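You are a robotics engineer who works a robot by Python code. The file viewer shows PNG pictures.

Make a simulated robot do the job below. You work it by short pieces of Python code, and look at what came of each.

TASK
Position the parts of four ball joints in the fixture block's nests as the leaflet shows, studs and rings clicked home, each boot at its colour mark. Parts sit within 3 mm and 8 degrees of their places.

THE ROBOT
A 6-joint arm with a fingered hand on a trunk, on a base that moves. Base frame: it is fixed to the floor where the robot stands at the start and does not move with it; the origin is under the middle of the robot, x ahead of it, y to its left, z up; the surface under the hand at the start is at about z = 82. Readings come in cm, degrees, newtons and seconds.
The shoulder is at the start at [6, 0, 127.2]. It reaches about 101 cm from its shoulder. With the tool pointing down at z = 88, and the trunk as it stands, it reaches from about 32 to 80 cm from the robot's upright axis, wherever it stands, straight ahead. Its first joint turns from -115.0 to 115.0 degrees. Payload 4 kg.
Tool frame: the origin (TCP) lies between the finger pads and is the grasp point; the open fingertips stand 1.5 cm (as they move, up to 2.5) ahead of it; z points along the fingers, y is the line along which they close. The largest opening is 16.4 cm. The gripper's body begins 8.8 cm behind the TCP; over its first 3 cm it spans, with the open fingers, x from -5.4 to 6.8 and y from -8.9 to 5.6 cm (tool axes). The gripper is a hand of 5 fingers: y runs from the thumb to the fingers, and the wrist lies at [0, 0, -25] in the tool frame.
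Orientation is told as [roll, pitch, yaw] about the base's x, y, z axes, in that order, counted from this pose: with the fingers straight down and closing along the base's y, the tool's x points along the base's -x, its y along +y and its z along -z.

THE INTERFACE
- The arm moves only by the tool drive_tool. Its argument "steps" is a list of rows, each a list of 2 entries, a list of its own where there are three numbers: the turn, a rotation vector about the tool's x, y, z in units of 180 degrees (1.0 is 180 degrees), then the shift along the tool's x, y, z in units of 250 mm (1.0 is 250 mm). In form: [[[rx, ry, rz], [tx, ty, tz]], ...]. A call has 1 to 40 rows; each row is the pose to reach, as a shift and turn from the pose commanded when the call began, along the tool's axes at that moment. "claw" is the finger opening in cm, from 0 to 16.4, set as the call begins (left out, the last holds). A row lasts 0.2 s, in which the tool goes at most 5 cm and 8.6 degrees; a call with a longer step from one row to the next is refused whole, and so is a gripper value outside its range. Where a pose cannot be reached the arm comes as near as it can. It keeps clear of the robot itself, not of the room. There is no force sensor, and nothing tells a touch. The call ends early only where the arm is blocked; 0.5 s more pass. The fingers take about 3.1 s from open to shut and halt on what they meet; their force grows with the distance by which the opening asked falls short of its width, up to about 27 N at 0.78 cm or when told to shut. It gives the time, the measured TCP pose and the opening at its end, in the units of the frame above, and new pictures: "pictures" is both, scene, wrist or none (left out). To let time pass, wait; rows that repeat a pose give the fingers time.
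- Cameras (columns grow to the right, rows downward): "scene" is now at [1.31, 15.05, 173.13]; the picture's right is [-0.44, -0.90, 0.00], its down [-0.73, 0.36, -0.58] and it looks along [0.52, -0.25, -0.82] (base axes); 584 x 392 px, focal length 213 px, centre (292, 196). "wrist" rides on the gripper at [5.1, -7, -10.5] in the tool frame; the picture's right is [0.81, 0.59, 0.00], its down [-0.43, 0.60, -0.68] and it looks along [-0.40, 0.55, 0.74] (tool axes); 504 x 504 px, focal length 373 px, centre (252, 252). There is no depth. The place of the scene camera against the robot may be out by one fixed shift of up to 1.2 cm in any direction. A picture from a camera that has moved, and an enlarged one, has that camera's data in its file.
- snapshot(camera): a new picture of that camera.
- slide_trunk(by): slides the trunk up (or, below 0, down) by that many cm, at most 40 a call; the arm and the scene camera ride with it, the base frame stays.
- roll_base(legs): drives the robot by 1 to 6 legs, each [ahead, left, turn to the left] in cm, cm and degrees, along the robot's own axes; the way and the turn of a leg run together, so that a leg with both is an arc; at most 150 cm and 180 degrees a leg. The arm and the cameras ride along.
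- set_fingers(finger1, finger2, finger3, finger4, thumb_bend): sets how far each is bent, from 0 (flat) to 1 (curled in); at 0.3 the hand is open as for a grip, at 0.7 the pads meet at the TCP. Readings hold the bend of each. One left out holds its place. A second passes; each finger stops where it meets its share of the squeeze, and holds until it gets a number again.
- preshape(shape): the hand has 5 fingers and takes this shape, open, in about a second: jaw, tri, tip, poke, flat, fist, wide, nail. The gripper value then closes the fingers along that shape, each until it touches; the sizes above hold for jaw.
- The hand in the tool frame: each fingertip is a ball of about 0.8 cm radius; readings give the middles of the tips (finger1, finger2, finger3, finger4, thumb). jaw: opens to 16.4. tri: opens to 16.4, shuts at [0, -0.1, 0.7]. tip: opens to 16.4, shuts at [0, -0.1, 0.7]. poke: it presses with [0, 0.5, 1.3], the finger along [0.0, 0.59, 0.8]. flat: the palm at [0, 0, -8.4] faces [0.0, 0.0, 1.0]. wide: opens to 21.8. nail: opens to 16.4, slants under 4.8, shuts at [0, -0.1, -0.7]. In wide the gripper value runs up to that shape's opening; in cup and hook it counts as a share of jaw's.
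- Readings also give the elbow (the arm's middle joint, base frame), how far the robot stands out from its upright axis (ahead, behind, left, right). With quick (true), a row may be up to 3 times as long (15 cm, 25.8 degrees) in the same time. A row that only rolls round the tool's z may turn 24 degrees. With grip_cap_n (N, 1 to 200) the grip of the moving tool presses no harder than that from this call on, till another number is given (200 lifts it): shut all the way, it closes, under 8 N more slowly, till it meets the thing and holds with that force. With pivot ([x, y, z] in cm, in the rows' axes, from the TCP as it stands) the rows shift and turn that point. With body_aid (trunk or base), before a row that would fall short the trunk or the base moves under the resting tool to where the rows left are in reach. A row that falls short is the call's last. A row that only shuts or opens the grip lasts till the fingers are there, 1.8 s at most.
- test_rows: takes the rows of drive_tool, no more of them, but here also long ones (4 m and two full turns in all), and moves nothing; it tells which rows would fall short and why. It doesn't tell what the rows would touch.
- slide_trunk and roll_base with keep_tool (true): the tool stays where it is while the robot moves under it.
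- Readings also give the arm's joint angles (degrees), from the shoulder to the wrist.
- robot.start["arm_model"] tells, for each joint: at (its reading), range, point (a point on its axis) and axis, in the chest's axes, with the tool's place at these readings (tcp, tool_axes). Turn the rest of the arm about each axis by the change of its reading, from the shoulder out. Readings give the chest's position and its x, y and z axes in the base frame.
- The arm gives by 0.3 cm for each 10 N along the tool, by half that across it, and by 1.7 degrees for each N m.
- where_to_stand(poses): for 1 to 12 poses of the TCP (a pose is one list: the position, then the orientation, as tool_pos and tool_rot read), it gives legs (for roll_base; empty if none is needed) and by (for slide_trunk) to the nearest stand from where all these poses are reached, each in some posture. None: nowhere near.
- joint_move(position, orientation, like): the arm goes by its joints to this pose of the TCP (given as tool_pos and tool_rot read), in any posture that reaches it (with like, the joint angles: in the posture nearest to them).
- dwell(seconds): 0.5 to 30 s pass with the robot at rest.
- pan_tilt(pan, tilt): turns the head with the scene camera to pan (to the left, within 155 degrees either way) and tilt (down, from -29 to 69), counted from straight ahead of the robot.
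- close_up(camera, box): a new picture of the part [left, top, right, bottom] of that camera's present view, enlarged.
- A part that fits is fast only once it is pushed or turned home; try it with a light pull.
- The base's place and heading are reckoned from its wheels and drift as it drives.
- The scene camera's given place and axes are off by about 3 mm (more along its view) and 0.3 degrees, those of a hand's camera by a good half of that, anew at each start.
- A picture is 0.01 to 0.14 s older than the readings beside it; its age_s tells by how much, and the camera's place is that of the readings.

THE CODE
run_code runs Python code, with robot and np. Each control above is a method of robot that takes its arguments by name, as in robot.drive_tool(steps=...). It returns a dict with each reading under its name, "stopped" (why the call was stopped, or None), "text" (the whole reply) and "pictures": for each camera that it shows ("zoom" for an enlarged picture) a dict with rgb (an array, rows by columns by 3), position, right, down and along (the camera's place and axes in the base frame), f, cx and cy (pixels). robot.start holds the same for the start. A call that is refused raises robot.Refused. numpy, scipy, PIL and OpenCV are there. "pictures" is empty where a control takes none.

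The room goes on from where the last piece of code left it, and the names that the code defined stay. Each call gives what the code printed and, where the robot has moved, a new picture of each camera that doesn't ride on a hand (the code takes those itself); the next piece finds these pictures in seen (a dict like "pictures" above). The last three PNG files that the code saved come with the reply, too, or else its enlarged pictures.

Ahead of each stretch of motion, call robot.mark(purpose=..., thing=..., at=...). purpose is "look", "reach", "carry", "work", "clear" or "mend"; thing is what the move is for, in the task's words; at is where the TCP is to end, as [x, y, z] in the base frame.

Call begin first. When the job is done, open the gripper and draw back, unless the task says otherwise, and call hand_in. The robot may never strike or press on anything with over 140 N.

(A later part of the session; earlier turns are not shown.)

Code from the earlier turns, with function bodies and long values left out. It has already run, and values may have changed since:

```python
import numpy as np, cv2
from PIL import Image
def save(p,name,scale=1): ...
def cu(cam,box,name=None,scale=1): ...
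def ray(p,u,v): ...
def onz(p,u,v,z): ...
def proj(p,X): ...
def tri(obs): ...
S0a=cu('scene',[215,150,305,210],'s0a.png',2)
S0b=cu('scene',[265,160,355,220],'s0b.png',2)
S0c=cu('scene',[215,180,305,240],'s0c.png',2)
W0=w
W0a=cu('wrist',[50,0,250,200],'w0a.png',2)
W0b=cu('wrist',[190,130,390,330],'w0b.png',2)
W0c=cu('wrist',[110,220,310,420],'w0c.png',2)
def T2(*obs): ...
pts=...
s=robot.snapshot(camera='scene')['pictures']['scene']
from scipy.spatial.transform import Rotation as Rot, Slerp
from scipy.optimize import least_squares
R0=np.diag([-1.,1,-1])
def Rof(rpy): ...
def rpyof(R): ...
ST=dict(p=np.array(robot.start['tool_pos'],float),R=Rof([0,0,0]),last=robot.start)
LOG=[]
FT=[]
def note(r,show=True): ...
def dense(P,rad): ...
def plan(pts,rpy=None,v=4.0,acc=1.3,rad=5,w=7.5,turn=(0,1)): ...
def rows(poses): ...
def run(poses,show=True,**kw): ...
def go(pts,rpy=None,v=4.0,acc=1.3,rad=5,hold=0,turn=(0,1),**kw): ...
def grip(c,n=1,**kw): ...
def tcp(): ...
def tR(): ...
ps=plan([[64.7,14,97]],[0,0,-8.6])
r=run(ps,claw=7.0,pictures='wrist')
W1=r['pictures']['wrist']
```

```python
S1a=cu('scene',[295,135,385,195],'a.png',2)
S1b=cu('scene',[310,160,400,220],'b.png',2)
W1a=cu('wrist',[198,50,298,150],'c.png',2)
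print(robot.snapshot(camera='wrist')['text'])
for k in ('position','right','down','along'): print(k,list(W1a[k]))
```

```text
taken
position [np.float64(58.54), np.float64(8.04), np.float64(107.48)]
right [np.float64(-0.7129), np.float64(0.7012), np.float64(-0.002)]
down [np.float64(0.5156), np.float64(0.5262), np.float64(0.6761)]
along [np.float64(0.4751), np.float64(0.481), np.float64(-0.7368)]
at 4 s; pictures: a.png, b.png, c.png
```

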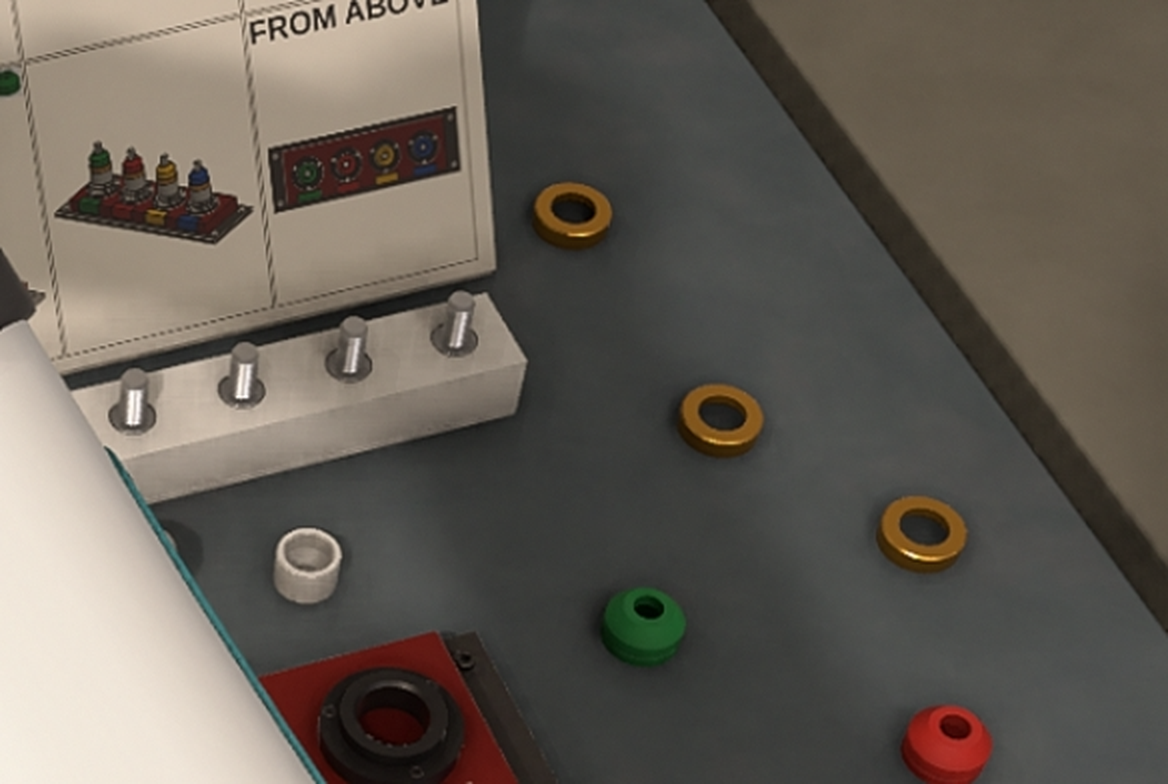

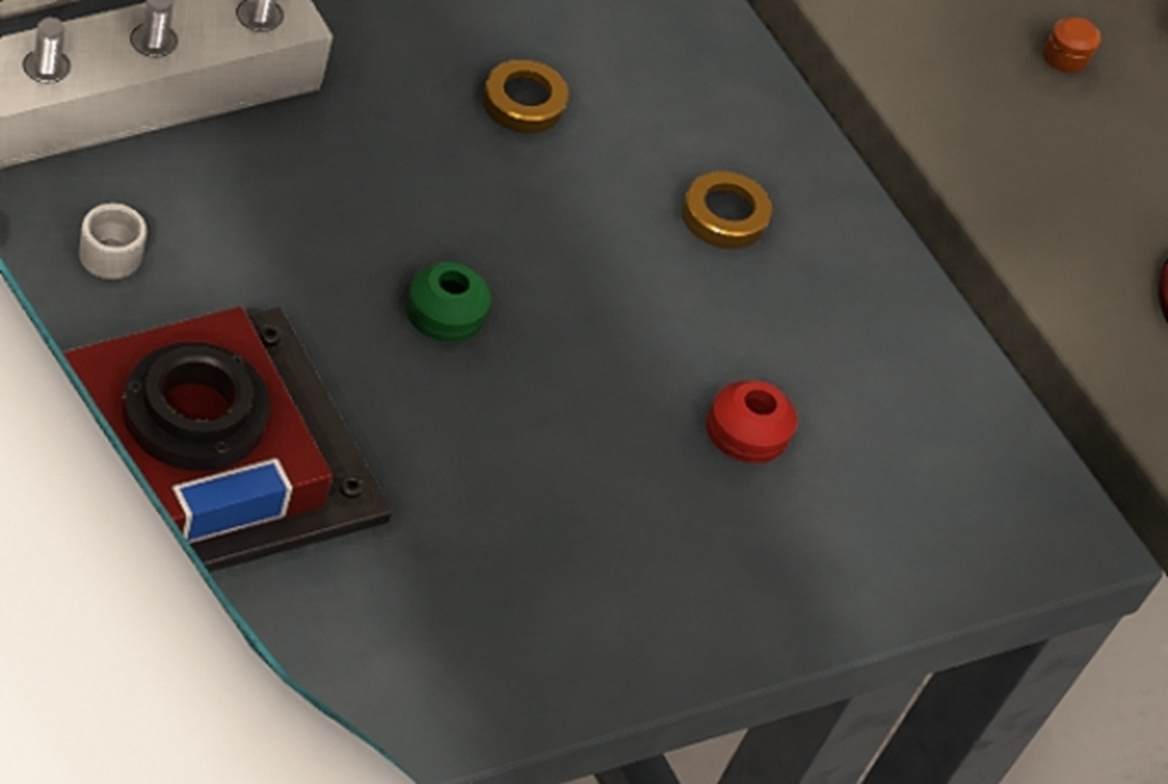

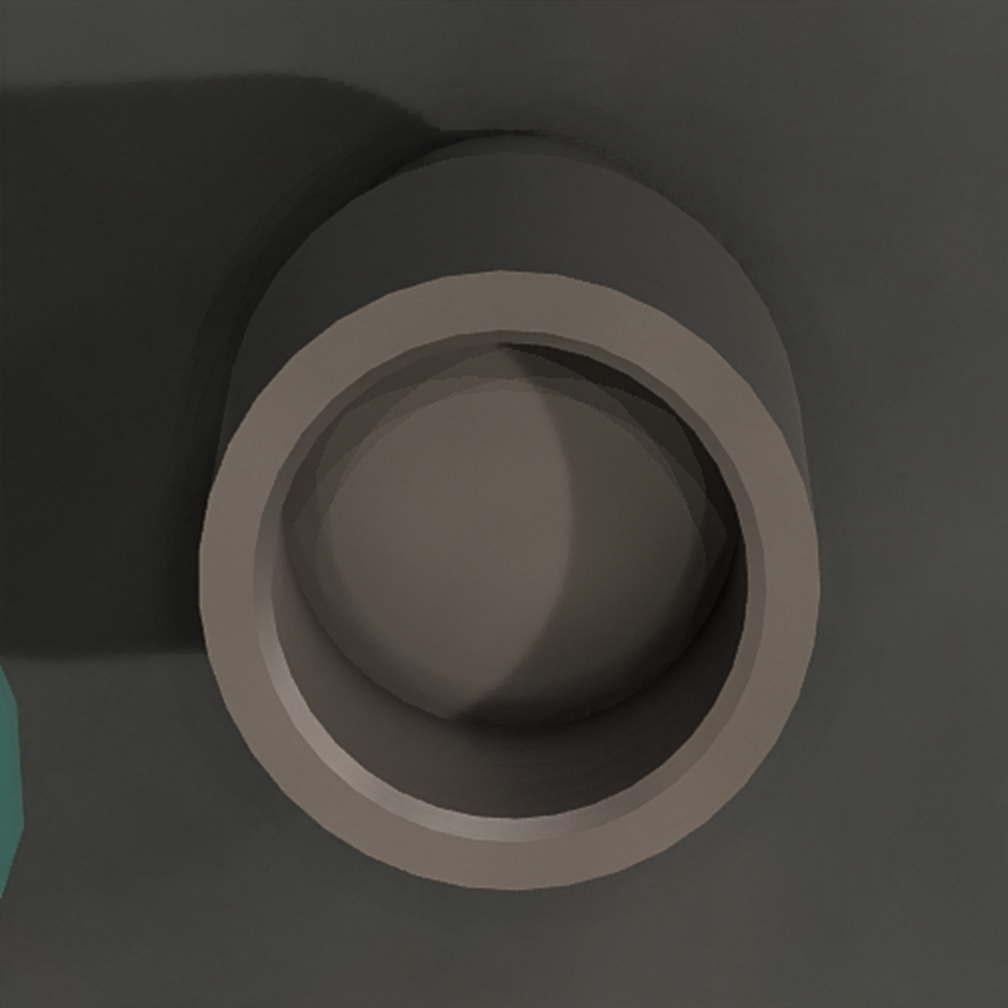

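```python
from scipy.ndimage import map_coordinates, gaussian_filter
def circ(c,r,n=72,ax=None):
    t=np.linspace(0,2*np.pi,n,endpoint=False)
    if ax is None: e1,e2=np.array([1.,0,0]),np.array([0,1.,0])
    else:
        ax=np.array(ax)/np.linalg.norm(ax); e1=np.cross([0,1.,0],ax);e1/=np.linalg.norm(e1);e2=np.cross(ax,e1)
    return np.array(c)+r*(np.outer(np.cos(t),e1)+np.outer(np.sin(t),e2))
def edges(p,c,r,k=6,pol=0,n=90,ax=None,thr=2.0,chan=None,arc=None):
    im=np.asarray(p['rgb']).astype(float)
    if chan is not None: im=(im@np.array(chan,float))[...,None]
    im=gaussian_filter(im,(0.7,0.7,0))
    U=proj(p,circ(c,r,n,ax)); Tn=np.roll(U,-1,0)-np.roll(U,1,0); N=np.c_[Tn[:,1],-Tn[:,0]]; N/=np.linalg.norm(N,axis=1)[:,None]
    N*=np.sign(((U-U.mean(0))*N).sum(1))[:,None]
    s=np.arange(-k,k+.01,.25); out=[];idx=[]
    for i,(u,nv) in enumerate(zip(U,N)):
        if arc is not None:
            a=np.degrees(np.arctan2(nv[1],nv[0]))
            if not any((a-lo)%360<=(hi-lo) for lo,hi in arc): continue
        q=u+np.outer(s,nv)
        if q.min()<1 or q[:,0].max()>im.shape[1]-1 or q[:,1].max()>im.shape[0]-1: continue
        pr=np.stack([map_coordinates(im[...,ch],[q[:,1]-.5,q[:,0]-.5],order=1) for ch in range(im.shape[2])],1)
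        g=np.gradient(gaussian_filter(pr,(1.5,0)),.25,axis=0)
        m=np.linalg.norm(g,axis=1)/np.sqrt(g.shape[1]) if pol==0 else pol*g.mean(1)
        j=np.argmax(m)
        if m[j]<thr or j in(0,len(s)-1): continue
        out.append(q[j]);idx.append(i)
    return np.array(out),np.array(idx)
def cres(p,E,c,r,ax=None):
    # distance (px) of edge points from the projected circle
    U=proj(p,circ(c,r,240,ax)); d=np.linalg.norm(E[:,None]-U[None],axis=2); j=d.argmin(1)
    Tn=U[(j+1)%240]-U[j-1]; N=np.c_[Tn[:,1],-Tn[:,0]]; N/=np.linalg.norm(N,axis=1)[:,None]
    return ((E-U[j])*N).sum(1)
def fitc(p,c,r,free='xyz',ks=(10,5,2.5),ax=None,**kw):
    c=np.array(c,float)
    for k in ks:
        E,_=edges(p,c,r,k,ax=ax,**kw)
        def unp(x):
            if free=='xyz': return x,r
            if free=='xyr': return np.r_[x[:2],c[2]],x[2]
            if free=='xy': return np.r_[x[:2],c[2]],r
        x0={'xyz':c,'xyr':np.r_[c[:2],r],'xy':c[:2]}[free]
        sol=least_squares(lambda x:cres(p,E,*unp(x),ax),x0,loss='cauchy',f_scale=max(0.4,k/6),diff_step=1e-5)
        c,r=unp(sol.x)
    e=cres(p,E,c,r,ax); inl=np.abs(e)<1
    return dict(c=c,r=r,E=E[inl],n=int(inl.sum()),rms=float(np.sqrt((e[inl]**2).mean())),p=p)
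def overlay(p,cs,name=None,scale=2,pts=()):
    im=cv2.resize(np.asarray(p['rgb']).astype(np.uint8),None,fx=scale,fy=scale,interpolation=cv2.INTER_CUBIC).copy()
    for cc in cs:
        U=proj(p,circ(cc[0],cc[1],60,cc[2] if len(cc)>2 else None))*scale-.5
        for u in U: cv2.circle(im,(int(round(u[0]*8)),int(round(u[1]*8))),8,(0,255,0),-1,cv2.LINE_AA,3)
    for X in pts:
        u=proj(p,X)[0]*scale-.5; cv2.drawMarker(im,(int(round(u[0])),int(round(u[1]))),(255,0,255),0,14,1)
    if name: Image.fromarray(im).save(name)
    return im
fa=fitc(W1a,onz(W1a,255,290,85.6),1.85,'xyr',ks=(15,6,3),pol=-1);print({k:fa[k] for k in('c','r','n','rms')})
fb=fitc(W0c,onz(W0c,469,262,85.6),1.85,'xyr',ks=(4,2),pol=-1);print({k:fb[k] for k in('c','r','n','rms')})
print(tri([(W1a,*proj(W1a,fa['c'])[0]),(W0c,*proj(W0c,fb['c'])[0])]))
for z in (85.6,86,86.3,86.6):
    a=fitc(W1a,onz(W1a,*proj(W1a,fa['c'])[0],z),fa['r']*(107.48-z)/(107.48-85.6),'xyr',ks=(3,),pol=-1)
    b=fitc(W0c,onz(W0c,*proj(W0c,fb['c'])[0],z),fb['r'],'xyr',ks=(2,),pol=-1)
    print(z,a['c'],a['r'],b['c'],b['r'])
overlay(W1a,[(fa['c'],fa['r'])],'a.png');overlay(W0c,[(fb['c'],fb['r'])],'b.png');
```

```text
{'c': array([64.79, 14.04, 85.6 ]), 'r': np.float64(1.8125396829213576), 'n': 90, 'rms': 0.21164360317697298}
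{'c': array([64.87, 14.13, 85.6 ]), 'r': np.float64(1.8096277670938197), 'n': 87, 'rms': 0.1453520528020325}
(array([64.78, 14.  , 85.71]), [0.02, 0.02])
85.6 [64.79 14.04 85.6 ] 1.8124433972583016 [64.87 14.13 85.6 ] 1.8095425715989706
86 [64.67 13.93 86.  ] 1.7793091486788328 [64.62 13.65 86.  ] 1.7901310352425543
86.3 [64.59 13.85 86.3 ] 1.7544584622441284 [64.42 13.28 86.3 ] 1.7750297098183234
86.6 [64.5  13.76 86.6 ] 1.7296077758094004 [64.24 12.92 86.6 ] 1.762639424246839
at 4 s; pictures: a.png, b.png
```

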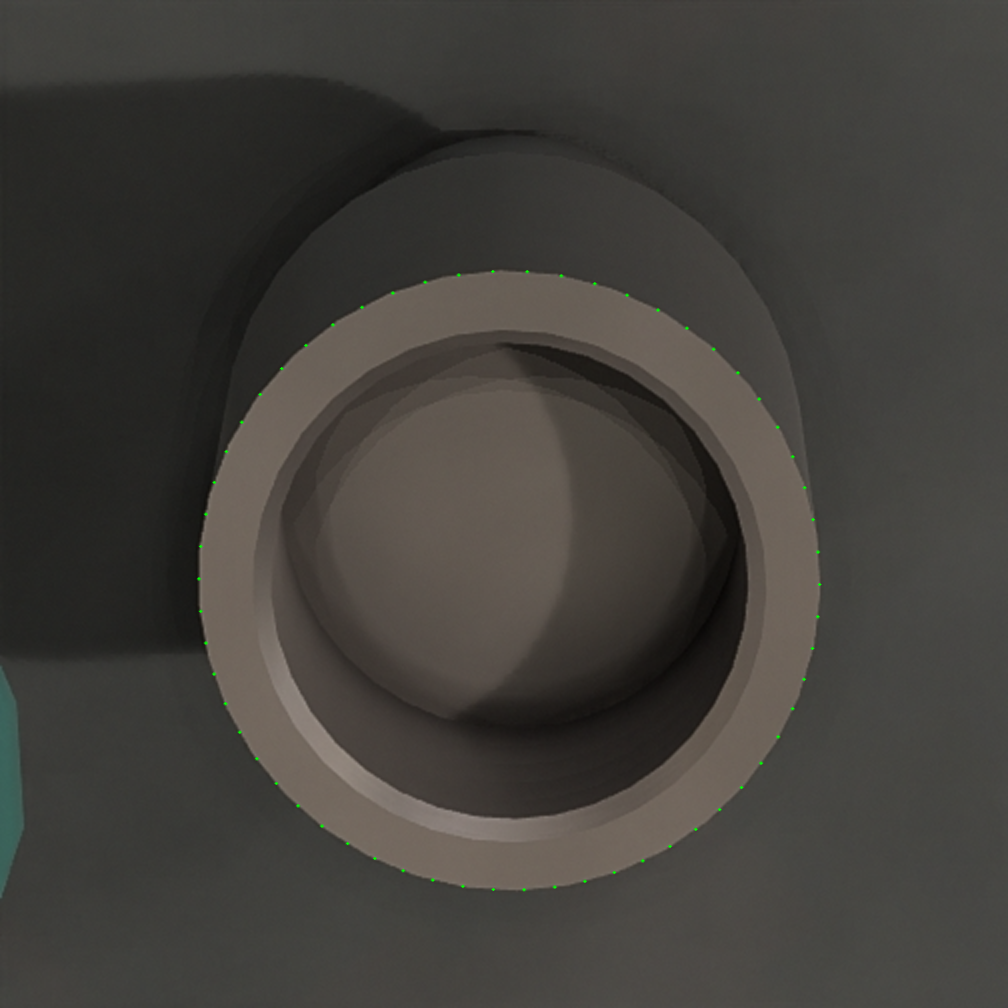

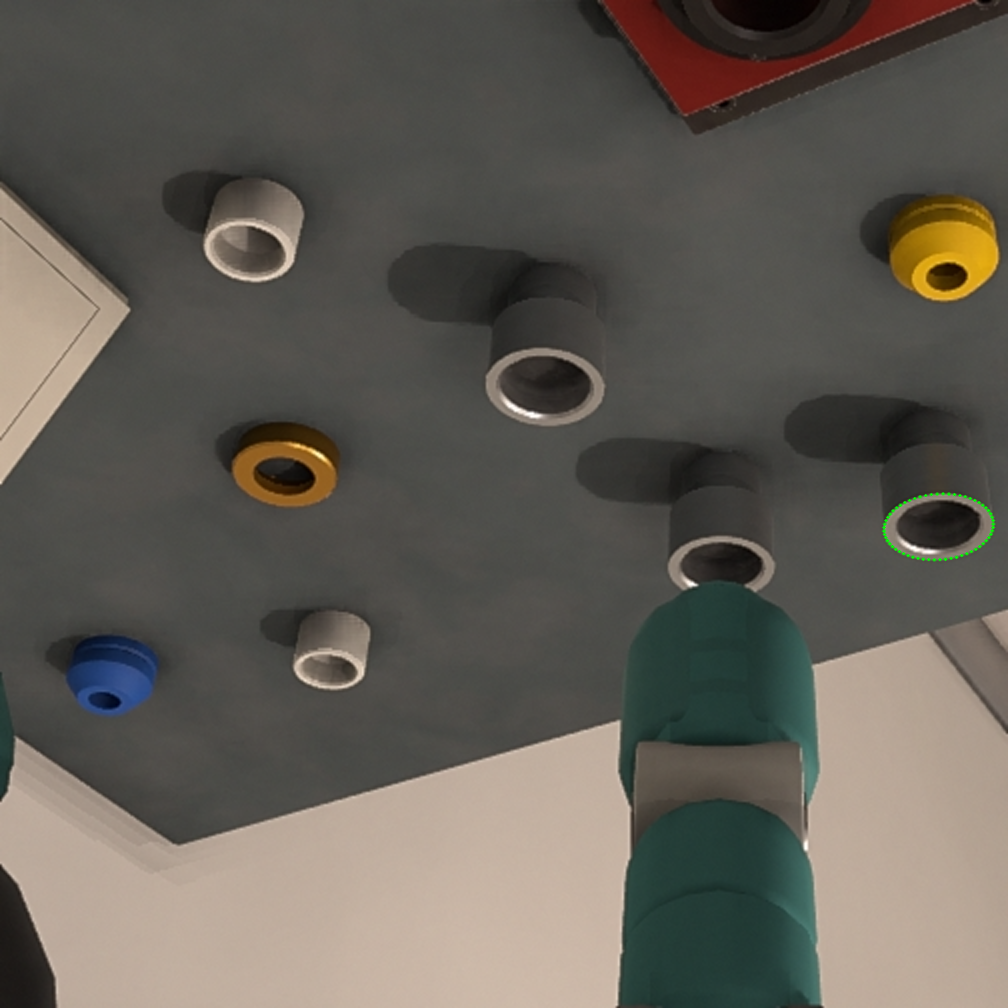

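```python
def camtool(p,r):
    R=Rof(r['tool_rot']); return R.T@(np.array(p['position'])-np.array(r['tool_pos'])), R.T@np.array([p['right'],p['down'],p['along']]).T
print(camtool(W0,robot.start)); print(camtool(W1,ST['last']))
def tipsW(r): return np.array(r['tool_pos'])+np.array(r['fingertips'])@Rof(r['tool_rot']).T
def balls(p,r,rad=0.8): return [(X,rad,X-np.array(p['position'])) for X in tipsW(r)]
p=cu('wrist',[100,60,440,400])
overlay(p,balls(p,ST['last']),'a.png');
c=np.array([64.84,14.06,85.7])
c=onz(W0c,*proj(W0c,fb['c'])[0],85.7)
def crop(p,box,sc=4):
    q=dict(p); l,t,rr,b=box
    q['rgb']=cv2.resize(np.asarray(p['rgb'])[t:b,l:rr].astype(np.uint8),None,fx=sc,fy=sc,interpolation=cv2.INTER_CUBIC); q['f']=p['f']*sc;q['cx']=(p['cx']-l)*sc;q['cy']=(p['cy']-t)*sc
    return q
def bright(p,g=0.6):
    q=dict(p); q['rgb']=(255*(np.asarray(p['rgb'])/255.)**g).astype(np.uint8); return q
fH=fitc(W0c,onz(W0c,272,192,85.7),1.8,'xyr',ks=(4,2),pol=-1);c=fH['c'];print(c,fH['r'])
q=bright(crop(W0c,(210,110,330,230),4))
overlay(q,[(c,1.8),(c-[0,0,2.2],1.8),(c-[0,0,4.0],1.4)],'b.png');
for nm,pp,uv in (('blue',W0a,(272,132)),('yel',W0a,(379,301)),('red',W0b,(111.5,108)),('green',W0b,(180,220.5))):
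    f=fitc(pp,onz(pp,*uv,86.1),1.5,'xyr',ks=(5,3,2),chan=(0,1,0),pol=1,thr=.5);print(nm,f['c'],f['r'],f['n'],f['rms'])
    if nm=='yel': fy=f
q=bright(crop(W0a,(290,205,470,385),3))
overlay(q,[(fy['c'],fy['r']),(fy['c'],2.1)],'c.png');
```

```text
(array([  4.93,  -6.94, -10.48]), array([[ 0.81, -0.43, -0.4 ],
       [ 0.59,  0.59,  0.55],
       [ 0.  , -0.68,  0.74]]))
(array([  4.97,  -6.97, -10.49]), array([[ 0.81, -0.43, -0.4 ],
       [ 0.59,  0.59,  0.55],
       [-0.  , -0.68,  0.73]]))
[70.83  0.88 85.7 ] 1.8072983127372932
blue [ 53.33 -28.79  86.1 ] 1.4352156942293306 88 0.1936121606150122
yel [ 54.36 -21.84  86.1 ] 1.4333085517948418 86 0.17106202991771643
red [ 55.39 -14.9   86.1 ] 1.4319435709880395 82 0.22194639757675216
green [56.41 -7.98 86.1 ] 1.440200496144059 84 0.3897659758393708
at 4 s; pictures: a.png, b.png, c.png
```

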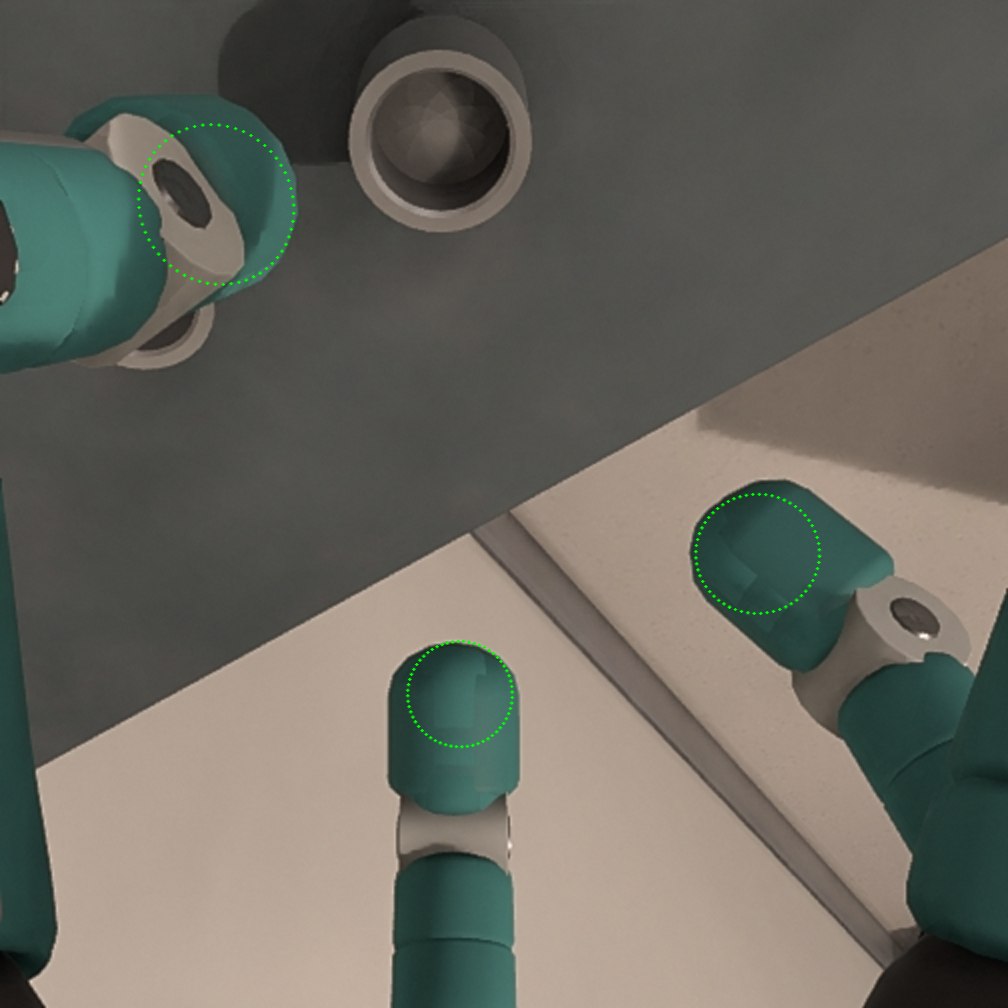

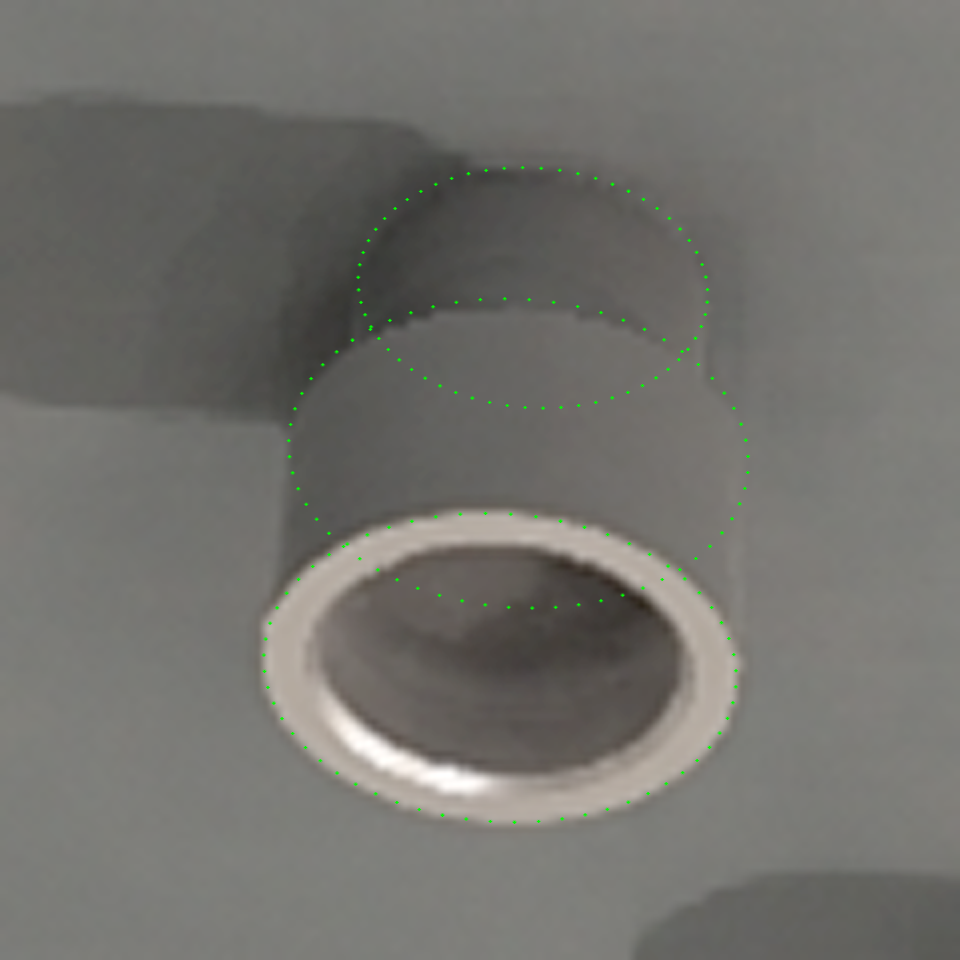

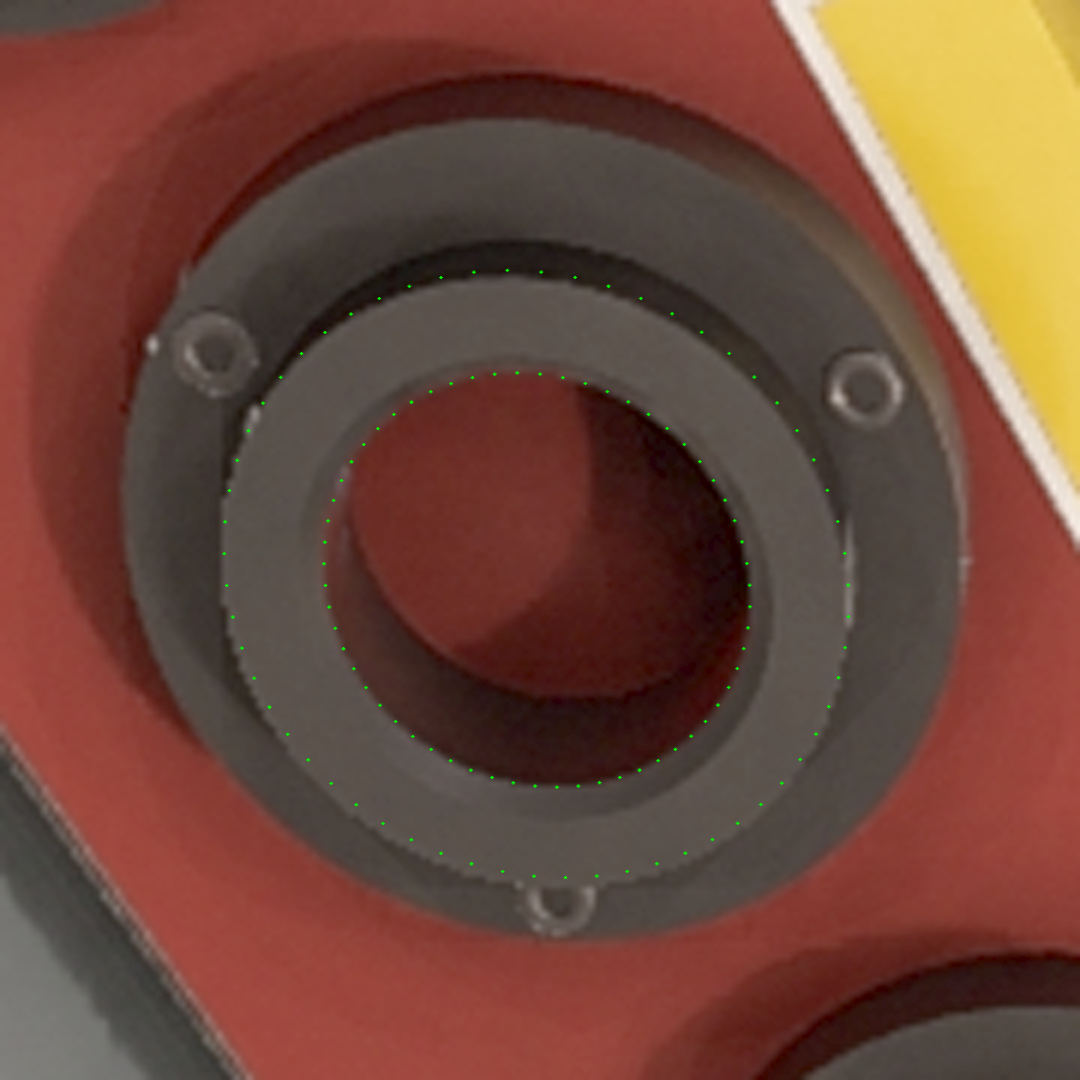

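```python
def off(): return tcp()-ST['p']      # measured minus commanded
YAW=-8.6
robot.mark(purpose='reach',thing='first housing',at=[64.7,14.0,85.45])
tgt=np.array([64.70,14.02,85.45])-off()
r=go([tgt],[0,0,YAW],v=3,acc=1.0,claw=5.0,pictures='wrist')
W2=r['pictures']['wrist']
def zoomat(X,half,cam='wrist',base=None):
    b=base if base is not None else robot.snapshot(camera=cam)['pictures'][cam]
    u,v=proj(b,X)[0]; H,Wd=b['rgb'].shape[:2]
    hx=half*Wd/H
    u=min(max(u,hx),Wd-hx); v=min(max(v,half),H-half)
    return cu(cam,[int(round(u-hx)),int(round(v-half)),int(round(u+hx)),int(round(v+half))])
p=zoomat([64.78,14,85.7],110,base=W2)
f=fitc(p,[64.78,14,85.7],1.8,'xyz',ks=(15,8,3),pol=-1);print(f['c'],f['n'],f['rms'],'in tool',tR().T@(f['c']-tcp()))
print(camtool(p,ST['last'])[0])
overlay(p,[(f['c'],1.8)]+balls(p,ST['last']),'a.png');
```

```text
t 6.5 stop None pos [64.73, 13.86, 85.3] err [-0.19  0.   -0.18] rot [-0.3, 0.1, -8.5] w 4.99 chest [0.33, 0.14, 127.08]
   bend [0.0, 0.58, 0.58, 0.0, 0.57] tips [[11.11, -3.59, -0.93], [1.85, 2.6, 0.68], [-1.94, 2.54, 0.79], [-11.21, -3.55, -0.95], [-0.02, -3.19, 0.6]] j [-13.2, 61.3, 0.0, 81.9, -0.2, 36.7, -68.1]
[64.92 14.01 85.87] 89 0.1931516837914165 in tool [-0.16  0.17 -0.57]
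[  4.87  -6.98 -10.69]
at 7 s; pictures: scene, a.png
```

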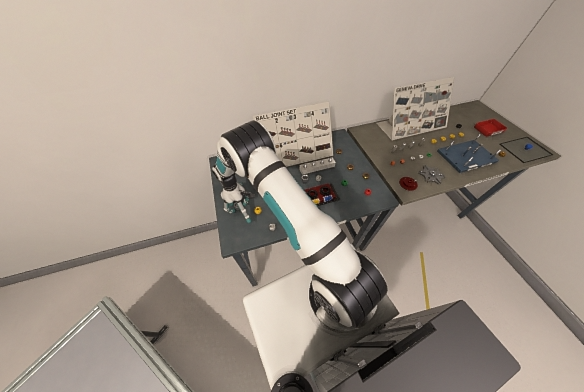

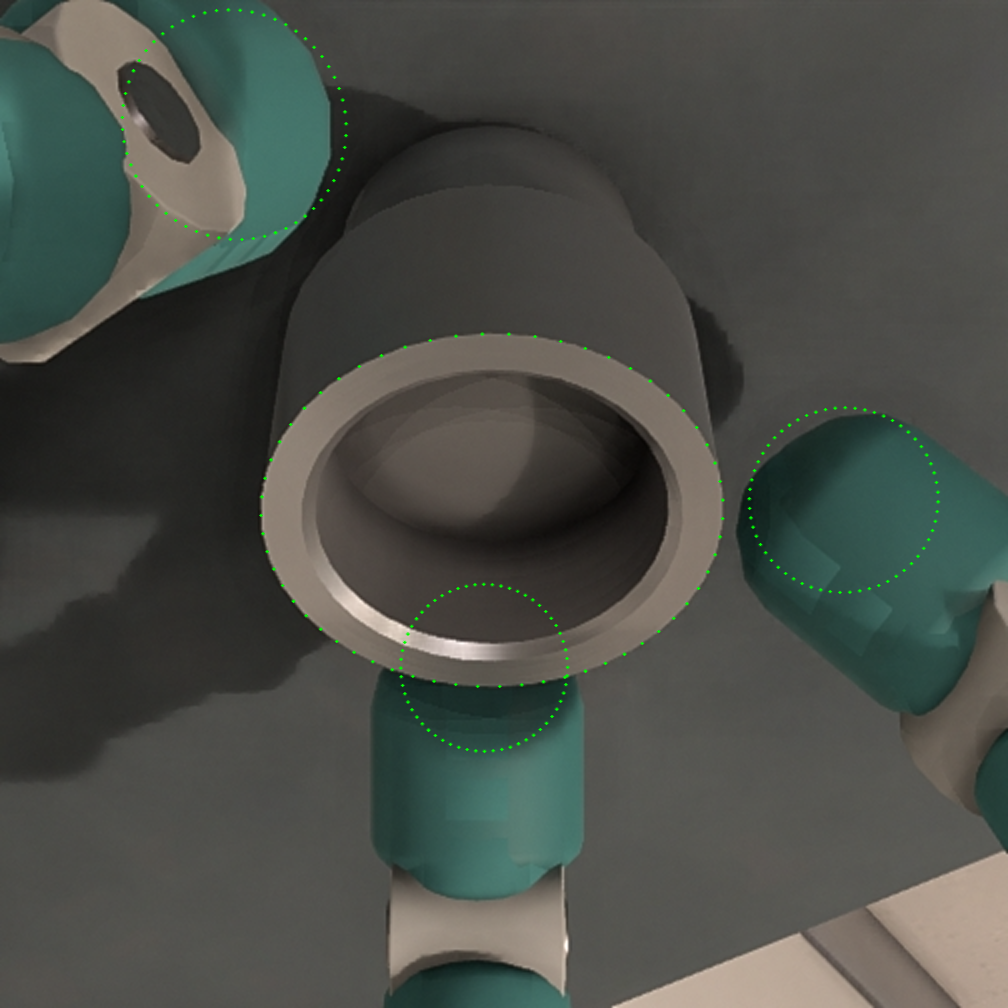

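```python
CP=np.array([5.05,-6.97,-10.5])
CRs=[camtool(W0,robot.start)[1],camtool(W1,LOG[1]|{})[1],camtool(p,ST['last'])[1]]
for m in CRs: print(np.round(Rot.from_matrix(CRs[0].T@m).as_rotvec(degrees=True),2))
CR=Rot.from_matrix(np.array(CRs)).mean().as_matrix(); print(np.round(CR,4).tolist())
def M(p): return np.array([p['right'],p['down'],p['along']]).T
def intool(p,X): return CP+CR@np.linalg.solve(M(p),np.array(X)-np.array(p['position']))
def recam(p,P=None,R=None):
    # the picture with its pose taken from the commanded pose
    P=ST['p'] if P is None else P; R=ST['R'] if R is None else R
    q=dict(p); q['position']=P+R@CP; m=R@CR; q['right'],q['down'],q['along']=m.T; return q
f1=fitc(W1a,[64.75,14,85.75],1.8,'xyz',ks=(6,3),pol=-1)
print('given',f1['c'],f['c'])
print('cmd',LOG[1]['cmd']+LOG[1]['cmdR']@intool(W1a,f1['c']),ST['p']+ST['R']@intool(p,f['c']))
print('read',LOG[1]['tool_pos']+Rof(LOG[1]['tool_rot'])@intool(W1a,f1['c']),tcp()+tR()@intool(p,f['c']))
xt=intool(p,f['c']);print(xt)
Hd=ST['p']+ST['R']@xt
r=go([[Hd[0],Hd[1],ST['p'][2]]],hold=5,claw=0,grip_cap_n=15,pictures='wrist')
p=recam(cu('wrist',[142,102,362,322]))
f=fitc(p,Hd,1.8,'xyz',ks=(15,8,3),pol=-1);print(f['c'],f['n'],f['rms'],'in tool',intool(p,f['c']))
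overlay(p,[(f['c'],1.8),(f['c']-[0,0,2.1],1.8),(f['c']-[0,0,4.0],1.4)],'a.png');
```

```text
[-0.  0.  0.]
[-0.08  0.08 -0.05]
[-0.22 -0.01 -0.03]
[[0.8082, -0.4324, -0.3997], [0.5889, 0.5939, 0.5481], [0.0004, -0.6784, 0.7347]]
given [64.74 14.   85.75] [64.92 14.01 85.87]
cmd [64.91 13.88 85.8 ] [64.91 14.03 85.84]
read [64.68 14.   85.77] [64.72 14.03 85.66]
[ 0.04  0.17 -0.36]
t 8.2 stop None pos [64.62, 13.99, 85.52] err [-0.29 -0.04  0.04] rot [-0.3, 0.1, -8.5] w 3.09 chest [0.35, 0.15, 127.07]
   bend [0.16, 0.63, 0.63, 0.15, 0.62] tips [[10.09, -3.31, -0.05], [1.35, 1.91, 0.56], [-1.27, 1.81, 0.61], [-10.06, -3.3, -0.15], [0.02, -2.31, 0.6]] j [-13.4, 61.3, 0.0, 82.0, -0.2, 36.7, -67.9]
[64.96 14.11 85.83] 89 0.20206035293211744 in tool [-0.04  0.09 -0.35]
at 8 s; pictures: scene, a.png
```

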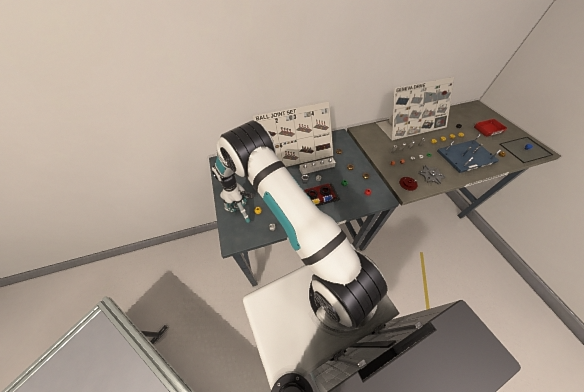

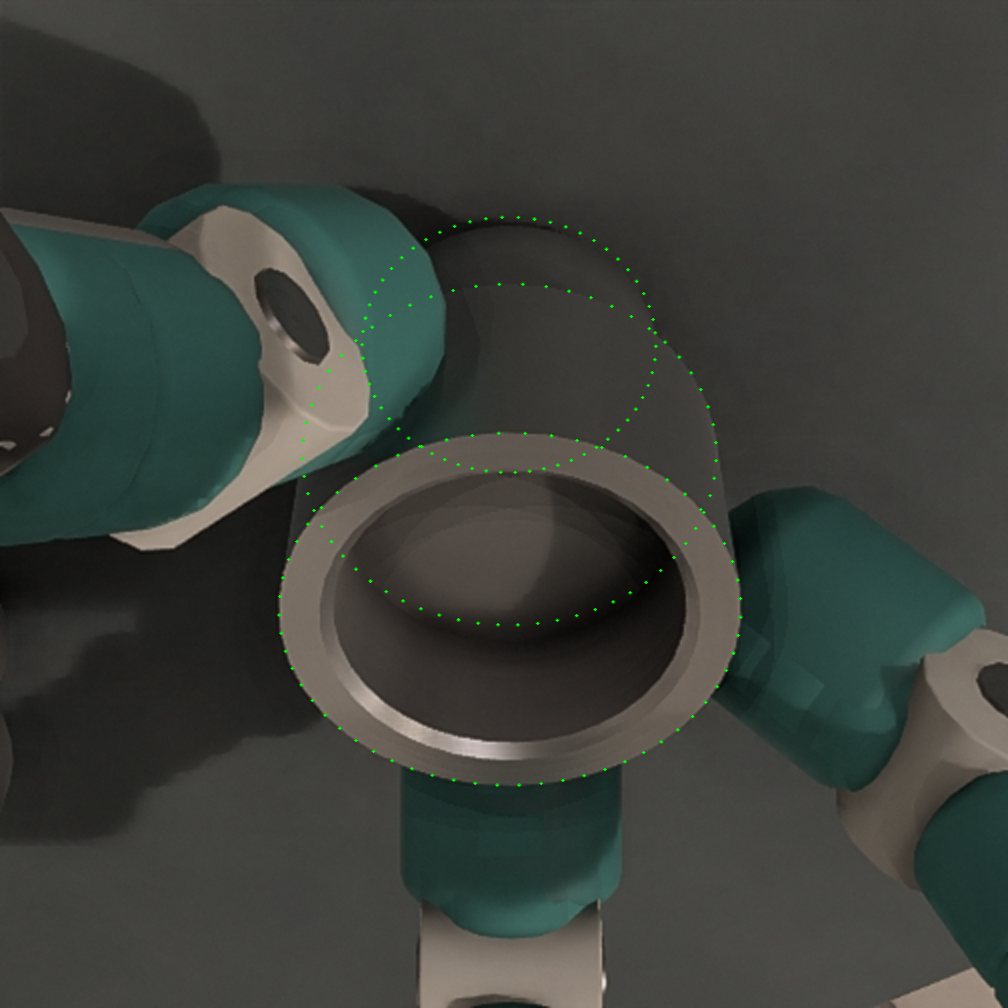

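```python
held=intool(p,f['c'])
robot.mark(purpose='carry',thing='first housing to the green nest',at=[56.5,-8.1,87.9])
N0={'green':[56.41,-7.98],'red':[55.39,-14.9],'yellow':[54.36,-21.84],'blue':[53.33,-28.79]}
c0=ST['p'].copy()
r=go([[c0[0],c0[1],94],[56.5,-8.1,94.5],[56.5,-8.1,93]],rad=4,pictures='wrist')
W3=recam(r['pictures']['wrist']);save(W3,'a.png',2)
p=recam(cu('wrist',[142,102,362,322]))
f=fitc(p,ST['p']+ST['R']@held,1.8,'xyz',ks=(8,3),pol=-1);print(f['c'],f['n'],f['rms'],'in tool',intool(p,f['c']))
p2=recam(cu('wrist',[162,50,342,230]))
overlay(bright(p2),[([56.55,-8.03,86.15],1.435),([56.55,-8.03,86.3],2.1)],'b.png');
```

```text
t 10.9 stop None pos [56.5, -8.31, 93.03] err [ 0.   -0.21  0.03] rot [-0.2, 0.1, -8.5] w 3.03 chest [0.22, -0.06, 127.07]
   bend [0.17, 0.63, 0.63, 0.2, 0.62] tips [[10.01, -3.28, 0.0], [1.26, 1.78, 0.57], [-1.27, 1.81, 0.61], [-9.51, -3.11, 0.26], [0.02, -2.31, 0.6]] j [9.4, 42.2, 0.0, 106.6, -0.1, 31.1, -90.7]
[56.57 -8.03 93.33] 89 0.2618242212297168 in tool [-0.06  0.08 -0.33]
at 11 s; pictures: scene, a.png, b.png
```

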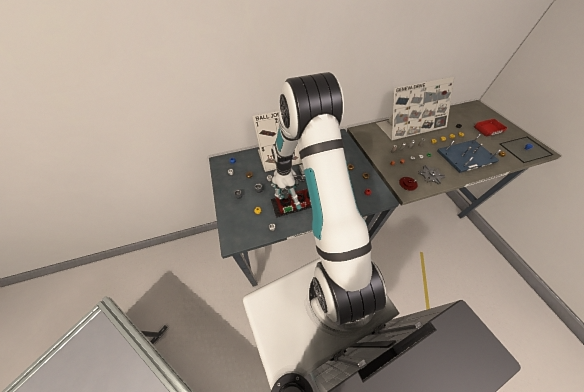

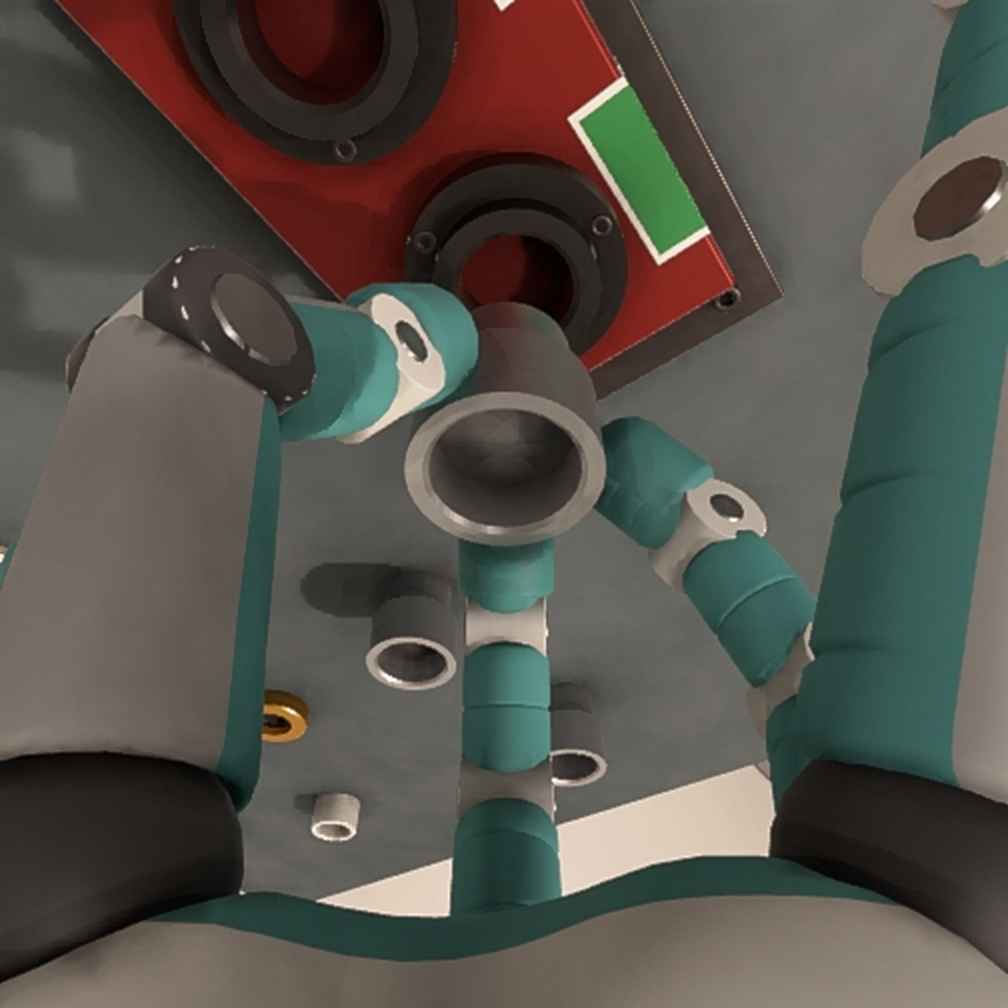

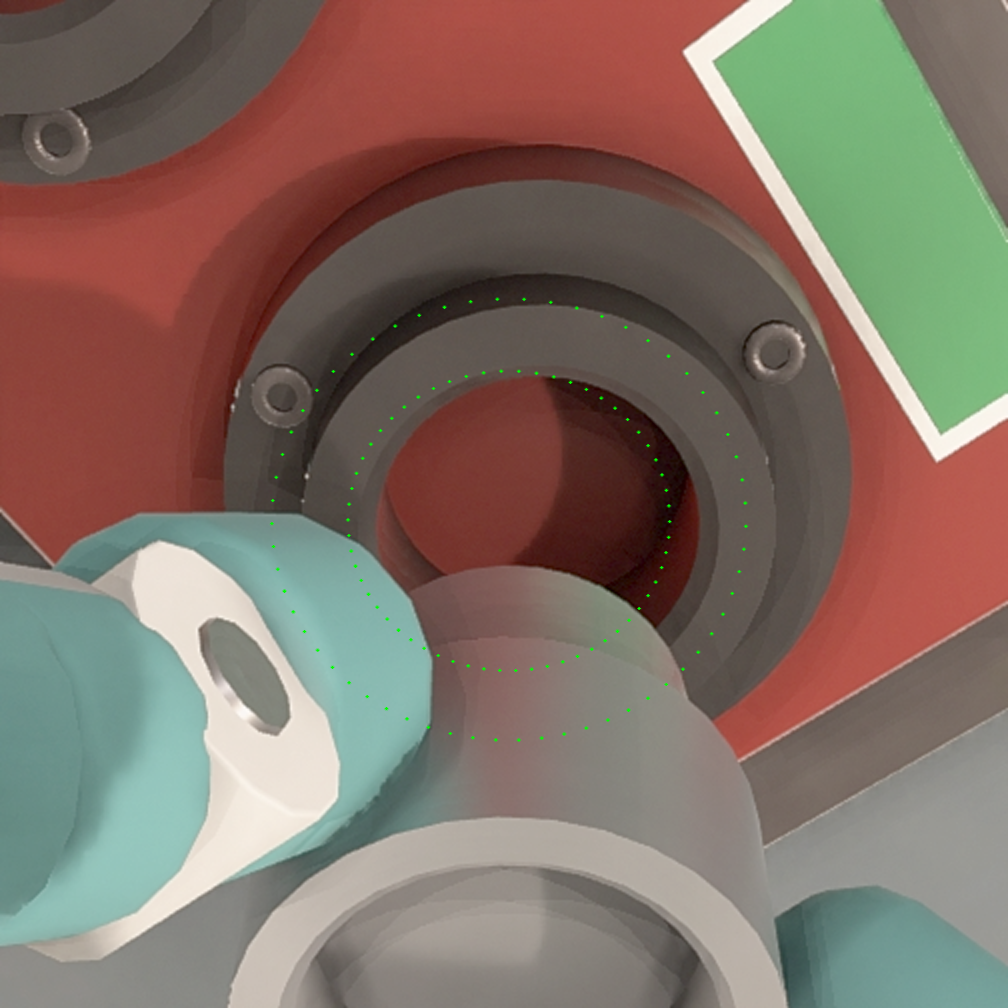

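```python
def fitm(p,c,model,free='xyz',ks=(12,6,3),ax=None,tilt=False,verbose=False):
    # model: list of (r,dz,edge options); rigid, coaxial
    c=np.array(c,float); a=np.array([0,0,1.]) if ax is None else np.array(ax,float)
    for k in ks:
        Es=[edges(p,c+a*dz,r,k,ax=a,**o)[0] for r,dz,o in model]
        def unp(x):
            cc=x[:3] if free=='xyz' else np.r_[x[:2],c[2]]
            aa=a
            if tilt: aa=np.r_[x[-2:],1.];aa=aa/np.linalg.norm(aa)
            return cc,aa
        def res(x):
            cc,aa=unp(x)
            return np.concatenate([cres(p,E,cc+aa*dz,r,aa) for E,(r,dz,o) in zip(Es,model) if len(E)])
        x0=c.copy() if free=='xyz' else c[:2].copy()
        if tilt: x0=np.r_[x0,a[:2]/a[2]]
        sol=least_squares(lambda d:res(x0+d),np.zeros(len(x0)),loss='cauchy',f_scale=max(0.4,k/6),jac=lambda d:np.array([(res(x0+d+1e-4*e)-res(x0+d-1e-4*e))/2e-4 for e in np.eye(len(x0))]).T)
        c,a=unp(x0+sol.x)
    es=[cres(p,E,c+a*dz,r,a) if len(E) else np.array([]) for E,(r,dz,o) in zip(Es,model)]
    e=np.concatenate(es);inl=np.abs(e)<1
    out=dict(c=c,ax=a,n=[int((np.abs(x)<1).sum()) for x in es],rms=round(float(np.sqrt((e[inl]**2).mean())),2),E=[E[np.abs(x)<1] if len(E) else E for E,x in zip(Es,es)],p=p,model=model)
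    if verbose: print(out['c'],'tilt deg',np.degrees(a[:2]),out['n'],out['rms'])
    return out
def showm(f,name,g=0.7,extra=()):
    return overlay(bright(f['p'],g),[(f['c']+f['ax']*dz,r,f['ax']) for r,dz,o in f['model']]+list(extra),name)
views={'blue':W0a,'yellow':W0a,'red':W0b,'green':W0b}
UP=[(-175,-5)]
nm0=[(1.433,0,dict(chan=(0,1,0),pol=1,thr=.5)),(2.1,0.15,dict(chan=(0,1,0),pol=-1,thr=.3,arc=UP)),(2.85,-0.6,dict(chan=(1,-1,0),pol=1,thr=.5))]
obs=[]
for nm in N0:
    pp=views[nm]
    for i,(r_,dz,o) in enumerate(nm0):
        ff=fitc(pp,N0[nm]+[86.1+dz],r_,'xyr',ks=(4,2,1.5),**o); obs.append((nm,i,pp,ff['E'])); print(nm,i,ff['c'],round(ff['r'],3),ff['n'],round(ff['rms'],2))
def res(x):
    g=x[:3];th=x[3];rs=x[4:7];dz=[0,x[7],x[8]]
    out=[]
    for nm,i,pp,E in obs:
        k=list(N0).index(nm); c=g+7*k*np.array([np.sin(th),-np.cos(th),0])+[0,0,dz[i]]
        out.append(cres(pp,E,c,rs[i]))
    return np.concatenate(out)
sol=least_squares(res,[56.4,-8,86.15,-.147,1.43,2.1,2.85,.15,-.6],loss='cauchy',f_scale=.4,diff_step=1e-5)
print(np.round(sol.x,3).tolist(),np.degrees(sol.x[3]),np.median(np.abs(sol.fun)))
```

```text
green 0 [56.4  -7.98 86.1 ] 1.441 90 0.38
green 1 [56.43 -7.95 86.25] 2.121 40 0.25
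green 2 [56.44 -7.94 85.5 ] 2.858 82 0.35
red 0 [ 55.39 -14.91  86.1 ] 1.433 90 0.31
red 1 [ 55.4  -14.88  86.25] 2.126 41 0.27
red 2 [ 55.42 -14.89  85.5 ] 2.859 90 0.27
yellow 0 [ 54.36 -21.84  86.1 ] 1.433 90 0.23
yellow 1 [ 54.37 -21.85  86.25] 2.106 38 0.17
yellow 2 [ 54.39 -21.84  85.5 ] 2.861 90 0.27
blue 0 [ 53.33 -28.79  86.1 ] 1.436 89 0.2
blue 1 [ 53.34 -28.79  86.25] 2.106 41 0.15
blue 2 [ 53.36 -28.79  85.5 ] 2.859 90 0.29
[56.381, -8.023, 86.185, -0.147, 1.431, 2.105, 2.849, 0.168, -0.546] -8.41559918319784 0.13638166732639007
at 11 s; pictures: none, as the robot has not moved
```

```python
NEST=[(1.431,-0.168,dict(chan=(0,1,0),pol=1,thr=.5)),(2.105,0,dict(chan=(0,1,0),pol=-1,thr=.5,arc=UP)),(2.849,-0.714,dict(chan=(1,-1,0),pol=1,thr=.5))]
fn=fitm(p2,[56.35,-7.85,86.3],NEST,verbose=True); showm(fn,'a.png')
for i in range(3):
    g=fitm(p2,fn['c'],[NEST[i]],ks=(4,2),verbose=True)
p3=recam(cu('wrist',[80,0,260,180]))
fr=fitm(p3,fn['c']+7*np.array([np.sin(-.147),-np.cos(.147),0]),NEST,verbose=True); showm(fr,'b.png')
HOUS=[(1.8,0,dict(pol=-1))]
fh=fitm(p,f['c'],HOUS,ks=(4,2),tilt=True,verbose=True)
HO2=[(1.8,0,dict(pol=-1)),(1.4,-3.9,dict(arc=[(-120,-10)],thr=1))]
fh=fitm(p,f['c'],HO2,ks=(6,3),verbose=True)
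fh=fitm(p,f['c'],HO2,ks=(6,3),tilt=True,verbose=True);showm(fh,'c.png');
```

```text
[56.38 -7.83 86.38] tilt deg [0. 0.] [59, 40, 61] 0.3
[56.37 -7.84 86.42] tilt deg [0. 0.] [60] 0.3
[56.39 -7.82 86.35] tilt deg [0. 0.] [39] 0.22
[56.38 -7.83 86.38] tilt deg [0. 0.] [63] 0.31
[ 55.34 -14.75  86.39] tilt deg [0. 0.] [53, 2, 48] 0.28
[56.58 -8.03 93.32] tilt deg [ 0.07 -0.32] [89] 0.21
[56.58 -8.03 93.32] tilt deg [0. 0.] [89, 13] 0.33
[56.59 -8.01 93.3 ] tilt deg [-0.03 -0.58] [88, 28] 0.22
at 11 s; pictures: a.png, b.png, c.png
```

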